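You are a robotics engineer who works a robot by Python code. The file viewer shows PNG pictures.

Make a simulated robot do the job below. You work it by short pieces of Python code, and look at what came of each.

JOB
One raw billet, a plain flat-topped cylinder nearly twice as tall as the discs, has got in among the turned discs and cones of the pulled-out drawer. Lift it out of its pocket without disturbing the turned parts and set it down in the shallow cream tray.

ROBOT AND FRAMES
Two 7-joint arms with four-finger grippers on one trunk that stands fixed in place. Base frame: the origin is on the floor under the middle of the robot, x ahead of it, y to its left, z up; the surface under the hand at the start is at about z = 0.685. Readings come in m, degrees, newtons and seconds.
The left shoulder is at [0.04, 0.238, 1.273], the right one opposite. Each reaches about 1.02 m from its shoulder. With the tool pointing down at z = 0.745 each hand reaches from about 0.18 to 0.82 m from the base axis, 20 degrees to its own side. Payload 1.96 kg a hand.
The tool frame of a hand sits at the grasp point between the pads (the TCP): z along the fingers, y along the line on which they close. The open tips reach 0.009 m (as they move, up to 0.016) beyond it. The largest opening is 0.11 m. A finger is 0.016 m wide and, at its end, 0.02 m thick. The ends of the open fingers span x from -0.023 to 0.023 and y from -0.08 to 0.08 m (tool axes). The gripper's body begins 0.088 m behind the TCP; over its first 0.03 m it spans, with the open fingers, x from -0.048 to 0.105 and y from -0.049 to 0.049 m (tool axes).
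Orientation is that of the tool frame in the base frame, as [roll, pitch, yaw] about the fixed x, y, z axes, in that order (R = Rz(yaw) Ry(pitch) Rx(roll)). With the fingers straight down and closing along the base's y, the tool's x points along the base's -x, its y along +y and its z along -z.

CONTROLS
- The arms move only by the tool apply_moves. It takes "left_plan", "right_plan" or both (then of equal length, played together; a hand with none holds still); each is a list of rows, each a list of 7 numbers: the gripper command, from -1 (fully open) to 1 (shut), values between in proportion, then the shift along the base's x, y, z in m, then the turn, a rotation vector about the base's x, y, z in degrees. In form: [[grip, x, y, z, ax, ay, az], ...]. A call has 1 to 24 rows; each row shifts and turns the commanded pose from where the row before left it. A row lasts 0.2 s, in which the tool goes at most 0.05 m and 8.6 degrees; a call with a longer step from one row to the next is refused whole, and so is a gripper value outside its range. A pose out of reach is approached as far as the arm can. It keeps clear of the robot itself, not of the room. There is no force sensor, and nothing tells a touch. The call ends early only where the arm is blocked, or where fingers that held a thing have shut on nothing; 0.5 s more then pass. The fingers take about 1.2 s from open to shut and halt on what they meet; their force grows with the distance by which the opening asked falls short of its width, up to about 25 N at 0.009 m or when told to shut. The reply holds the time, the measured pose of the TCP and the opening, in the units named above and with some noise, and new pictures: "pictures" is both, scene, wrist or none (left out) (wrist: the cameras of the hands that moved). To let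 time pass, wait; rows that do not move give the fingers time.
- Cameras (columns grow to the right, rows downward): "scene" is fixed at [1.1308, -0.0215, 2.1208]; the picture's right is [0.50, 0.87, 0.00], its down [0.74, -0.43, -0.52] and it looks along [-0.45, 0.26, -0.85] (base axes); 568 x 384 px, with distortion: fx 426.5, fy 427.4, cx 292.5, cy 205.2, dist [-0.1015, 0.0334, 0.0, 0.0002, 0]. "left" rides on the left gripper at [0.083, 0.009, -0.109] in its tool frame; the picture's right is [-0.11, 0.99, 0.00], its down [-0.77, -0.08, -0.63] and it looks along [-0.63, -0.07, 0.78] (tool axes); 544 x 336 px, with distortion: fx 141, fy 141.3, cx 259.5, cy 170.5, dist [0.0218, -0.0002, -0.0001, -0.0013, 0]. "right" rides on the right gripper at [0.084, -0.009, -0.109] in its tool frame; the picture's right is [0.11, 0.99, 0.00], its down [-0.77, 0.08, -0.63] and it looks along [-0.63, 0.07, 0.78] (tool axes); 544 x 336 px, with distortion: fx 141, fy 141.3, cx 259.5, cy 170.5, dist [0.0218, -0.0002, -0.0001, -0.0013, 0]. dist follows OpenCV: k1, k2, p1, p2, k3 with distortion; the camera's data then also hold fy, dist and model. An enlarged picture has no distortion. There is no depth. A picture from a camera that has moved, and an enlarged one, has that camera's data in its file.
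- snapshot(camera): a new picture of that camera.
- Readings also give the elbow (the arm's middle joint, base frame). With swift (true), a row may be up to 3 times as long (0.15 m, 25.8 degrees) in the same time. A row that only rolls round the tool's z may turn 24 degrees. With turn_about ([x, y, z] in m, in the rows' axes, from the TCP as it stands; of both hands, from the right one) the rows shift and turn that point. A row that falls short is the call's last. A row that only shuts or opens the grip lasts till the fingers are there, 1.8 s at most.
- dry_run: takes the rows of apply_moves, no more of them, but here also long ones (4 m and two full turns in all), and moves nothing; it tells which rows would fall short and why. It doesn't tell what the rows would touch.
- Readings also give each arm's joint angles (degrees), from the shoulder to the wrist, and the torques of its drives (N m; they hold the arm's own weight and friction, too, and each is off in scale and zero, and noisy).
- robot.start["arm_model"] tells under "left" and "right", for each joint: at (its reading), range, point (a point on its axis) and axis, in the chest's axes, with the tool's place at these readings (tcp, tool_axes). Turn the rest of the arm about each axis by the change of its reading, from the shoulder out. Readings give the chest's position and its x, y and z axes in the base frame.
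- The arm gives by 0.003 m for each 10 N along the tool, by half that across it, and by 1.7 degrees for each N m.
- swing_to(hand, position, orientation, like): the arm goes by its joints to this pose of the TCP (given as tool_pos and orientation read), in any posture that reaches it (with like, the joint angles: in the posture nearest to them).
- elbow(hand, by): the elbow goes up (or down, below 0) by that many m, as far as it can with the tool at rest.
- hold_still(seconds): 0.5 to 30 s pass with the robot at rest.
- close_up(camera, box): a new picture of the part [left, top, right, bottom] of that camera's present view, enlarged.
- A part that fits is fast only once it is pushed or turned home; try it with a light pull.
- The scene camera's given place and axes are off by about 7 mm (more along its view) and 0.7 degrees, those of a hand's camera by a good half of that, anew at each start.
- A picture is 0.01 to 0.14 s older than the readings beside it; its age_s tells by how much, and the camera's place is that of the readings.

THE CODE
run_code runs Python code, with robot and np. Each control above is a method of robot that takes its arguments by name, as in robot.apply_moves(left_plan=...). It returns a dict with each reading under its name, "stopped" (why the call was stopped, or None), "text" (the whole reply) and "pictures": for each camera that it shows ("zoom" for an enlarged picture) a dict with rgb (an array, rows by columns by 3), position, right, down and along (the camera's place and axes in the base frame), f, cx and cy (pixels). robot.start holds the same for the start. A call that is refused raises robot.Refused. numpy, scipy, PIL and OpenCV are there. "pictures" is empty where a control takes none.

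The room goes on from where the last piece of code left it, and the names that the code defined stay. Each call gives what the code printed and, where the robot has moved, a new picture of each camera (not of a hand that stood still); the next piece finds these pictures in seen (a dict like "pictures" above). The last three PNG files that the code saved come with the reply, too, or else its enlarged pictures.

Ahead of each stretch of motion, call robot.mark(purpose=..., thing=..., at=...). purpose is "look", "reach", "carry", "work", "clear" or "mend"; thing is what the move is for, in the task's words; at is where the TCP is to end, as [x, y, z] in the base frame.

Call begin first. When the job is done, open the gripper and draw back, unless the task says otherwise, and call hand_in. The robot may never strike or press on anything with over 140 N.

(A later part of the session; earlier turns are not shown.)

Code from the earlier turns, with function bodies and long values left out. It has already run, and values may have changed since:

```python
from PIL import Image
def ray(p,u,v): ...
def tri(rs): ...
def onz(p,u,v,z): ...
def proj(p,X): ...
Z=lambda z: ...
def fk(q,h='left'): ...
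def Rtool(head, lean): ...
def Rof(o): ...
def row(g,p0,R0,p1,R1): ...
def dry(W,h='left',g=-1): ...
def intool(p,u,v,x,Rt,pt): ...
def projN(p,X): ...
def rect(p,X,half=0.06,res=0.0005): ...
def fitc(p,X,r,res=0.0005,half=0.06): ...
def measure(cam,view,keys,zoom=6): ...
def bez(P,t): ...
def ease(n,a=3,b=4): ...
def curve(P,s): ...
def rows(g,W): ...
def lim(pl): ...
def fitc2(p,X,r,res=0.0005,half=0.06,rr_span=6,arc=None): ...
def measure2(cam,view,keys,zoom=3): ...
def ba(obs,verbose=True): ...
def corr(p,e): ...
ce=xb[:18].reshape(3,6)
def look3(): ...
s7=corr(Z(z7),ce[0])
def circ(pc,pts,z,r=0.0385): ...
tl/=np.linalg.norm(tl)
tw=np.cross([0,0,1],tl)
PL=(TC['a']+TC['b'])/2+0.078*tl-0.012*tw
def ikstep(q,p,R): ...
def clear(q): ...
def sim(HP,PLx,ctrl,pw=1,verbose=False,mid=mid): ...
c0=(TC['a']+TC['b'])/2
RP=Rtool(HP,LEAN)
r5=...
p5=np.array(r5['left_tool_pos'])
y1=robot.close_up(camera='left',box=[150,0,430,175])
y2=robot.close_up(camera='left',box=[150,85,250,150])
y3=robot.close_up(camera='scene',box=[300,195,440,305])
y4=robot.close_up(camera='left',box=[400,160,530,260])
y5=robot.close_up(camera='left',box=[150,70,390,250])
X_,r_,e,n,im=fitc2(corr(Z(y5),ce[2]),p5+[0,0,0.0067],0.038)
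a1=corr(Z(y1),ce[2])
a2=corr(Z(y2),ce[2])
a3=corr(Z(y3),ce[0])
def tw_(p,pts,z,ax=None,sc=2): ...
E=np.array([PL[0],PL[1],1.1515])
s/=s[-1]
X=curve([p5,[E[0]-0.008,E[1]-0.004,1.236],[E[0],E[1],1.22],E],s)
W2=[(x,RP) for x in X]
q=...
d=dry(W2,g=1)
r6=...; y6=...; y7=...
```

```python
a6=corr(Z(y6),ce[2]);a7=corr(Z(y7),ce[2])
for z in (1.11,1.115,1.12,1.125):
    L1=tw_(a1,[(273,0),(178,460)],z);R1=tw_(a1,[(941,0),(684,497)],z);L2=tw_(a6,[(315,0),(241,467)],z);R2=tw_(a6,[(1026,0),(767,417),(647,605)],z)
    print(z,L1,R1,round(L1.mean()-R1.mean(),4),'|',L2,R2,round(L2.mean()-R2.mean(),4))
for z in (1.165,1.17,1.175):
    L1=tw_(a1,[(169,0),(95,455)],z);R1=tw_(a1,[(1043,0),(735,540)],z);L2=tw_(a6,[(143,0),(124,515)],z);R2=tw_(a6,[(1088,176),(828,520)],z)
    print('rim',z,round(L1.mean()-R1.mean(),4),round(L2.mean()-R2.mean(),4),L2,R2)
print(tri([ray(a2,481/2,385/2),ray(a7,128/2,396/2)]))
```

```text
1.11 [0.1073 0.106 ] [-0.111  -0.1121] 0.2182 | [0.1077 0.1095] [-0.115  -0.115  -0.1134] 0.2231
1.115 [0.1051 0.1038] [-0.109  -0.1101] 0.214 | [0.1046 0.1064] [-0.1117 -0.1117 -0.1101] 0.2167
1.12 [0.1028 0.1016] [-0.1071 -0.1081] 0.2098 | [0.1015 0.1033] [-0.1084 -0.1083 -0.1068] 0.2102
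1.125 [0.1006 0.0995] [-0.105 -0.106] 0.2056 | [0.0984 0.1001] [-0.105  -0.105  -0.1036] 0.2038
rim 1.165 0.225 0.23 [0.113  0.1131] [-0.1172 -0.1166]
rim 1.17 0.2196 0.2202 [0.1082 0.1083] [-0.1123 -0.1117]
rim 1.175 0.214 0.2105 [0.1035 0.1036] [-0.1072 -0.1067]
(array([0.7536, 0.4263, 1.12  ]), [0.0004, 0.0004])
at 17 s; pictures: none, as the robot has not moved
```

```python
p6=np.array(r6['left_tool_pos']);F=np.array([0.70,0.27,1.275])
s=ease(8,2,2);X=curve([p6,p6+[0,0,0.085],p6+[-0.005,-0.002,0.115],F],s)
W3=[(x,RP) for x in X];q=r6['left_joint angles']
for p,R in W3:
    q=ikstep(q,p,R);print(p.round(3),round((p-c0)@tl,3),q.round(0),round(clear(q),3))
d=dry(W3,g=-0.75);print(d)
if d.startswith('every'):
    robot.mark(purpose='clear',thing='raw billet',at=list(F))
    r7=robot.apply_moves(left_plan=[[-0.75,0,0,0,0,0,0]]+rows(-0.75,W3));print(r7['text'])
    robot.close_up(camera='scene',box=[290,195,568,384])
    robot.close_up(camera='scene',box=[40,190,320,384])
    robot.close_up(camera='right',box=[140,30,340,180])
```

```text
[0.86  0.341 1.153] 0.08 [  97.   18.  -89.   33. -140.  105.   26.] 0.064
[0.86  0.341 1.167] 0.08 [  98.   17.  -89.   32. -140.  106.   25.] 0.067
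[0.859 0.34  1.195] 0.078 [ 100.   16.  -90.   29. -140.  108.   22.] 0.071
[0.846 0.335 1.234] 0.064 [ 103.   18.  -91.   33. -140.  113.   22.] 0.072
[0.814 0.321 1.257] 0.03 [ 106.   23.  -92.   48. -141.  118.   27.] 0.07
[0.777 0.304 1.267] -0.011 [ 108.   27.  -92.   61. -141.  122.   33.] 0.081
[0.739 0.287 1.272] -0.053 [ 109.   30.  -92.   72. -141.  126.   39.] 0.096
[0.713 0.276 1.274] -0.081 [ 110.   32.  -92.   78. -141.  128.   42.] 0.11
[0.7   0.27  1.275] -0.095 [ 110.   33.  -91.   81. -141.  129.   44.] 0.117
every row is in reach
clock: 19.4
left_tool_pos: [0.6987, 0.2706, 1.2742]
left_orientation: [179.9, -20.2, 44.7]
left_finger_gap: 0.0963
left_joint angles: [110.2, 33.1, -91.0, 81.9, -141.7, 129.5, 43.9]
left_joint torques: [29.65, -3.0, 10.75, -2.6, -0.52, -0.19, -0.11]
left_elbow: [0.4045, 0.4497, 1.4061]
right_tool_pos: [0.3506, -0.1014, 1.4502]
right_orientation: [179.9, -0.1, -176.6]
right_finger_gap: 0.1097
right_joint angles: [133.8, 28.9, -78.0, 106.5, -92.2, 135.3, -144.7]
right_joint torques: [20.16, -2.39, 9.69, -5.56, -0.28, -0.18, -0.06]
right_elbow: [0.3268, -0.4258, 1.5575]
left joints allow a turn about the tool's z of: [230.0, -140.0]
chest position: [-0.0004, -0.0008, 1.2737]
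chest axes: [[1.0, 0.0, -0.0001], [0.0, 1.0, 0.0001], [0.0001, -0.0001, 1.0]]
at 19 s; pictures: scene, left, 142_zoom.png, 143_zoom.png, 144_zoom.png
```

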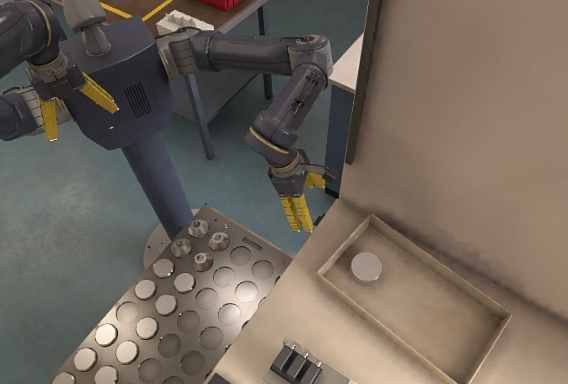

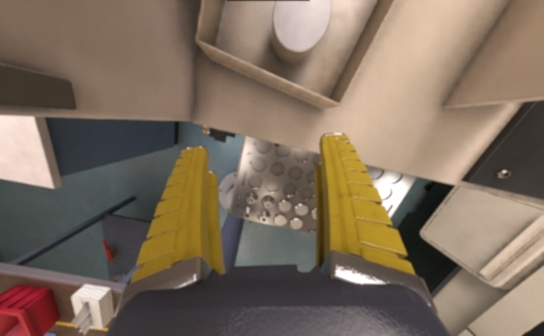

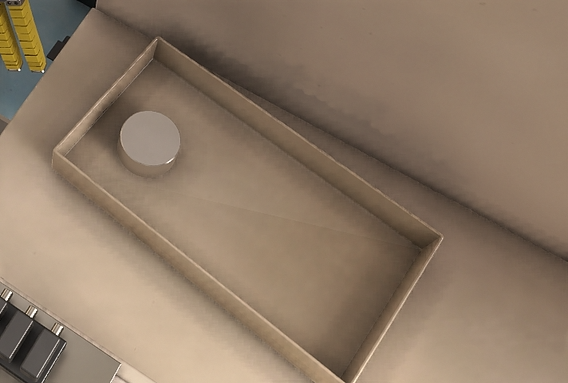

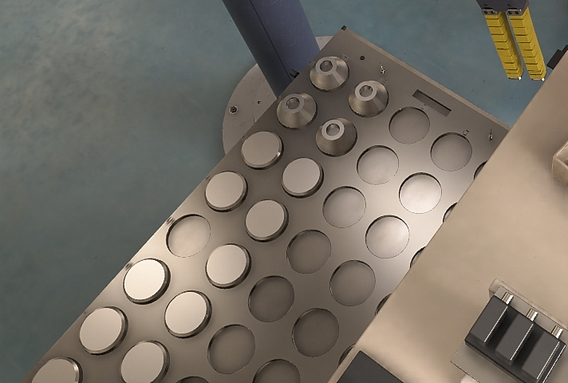

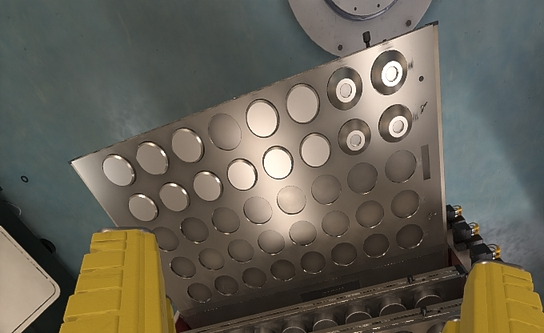

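Request:
hand_in()

```text
Handed in.
```

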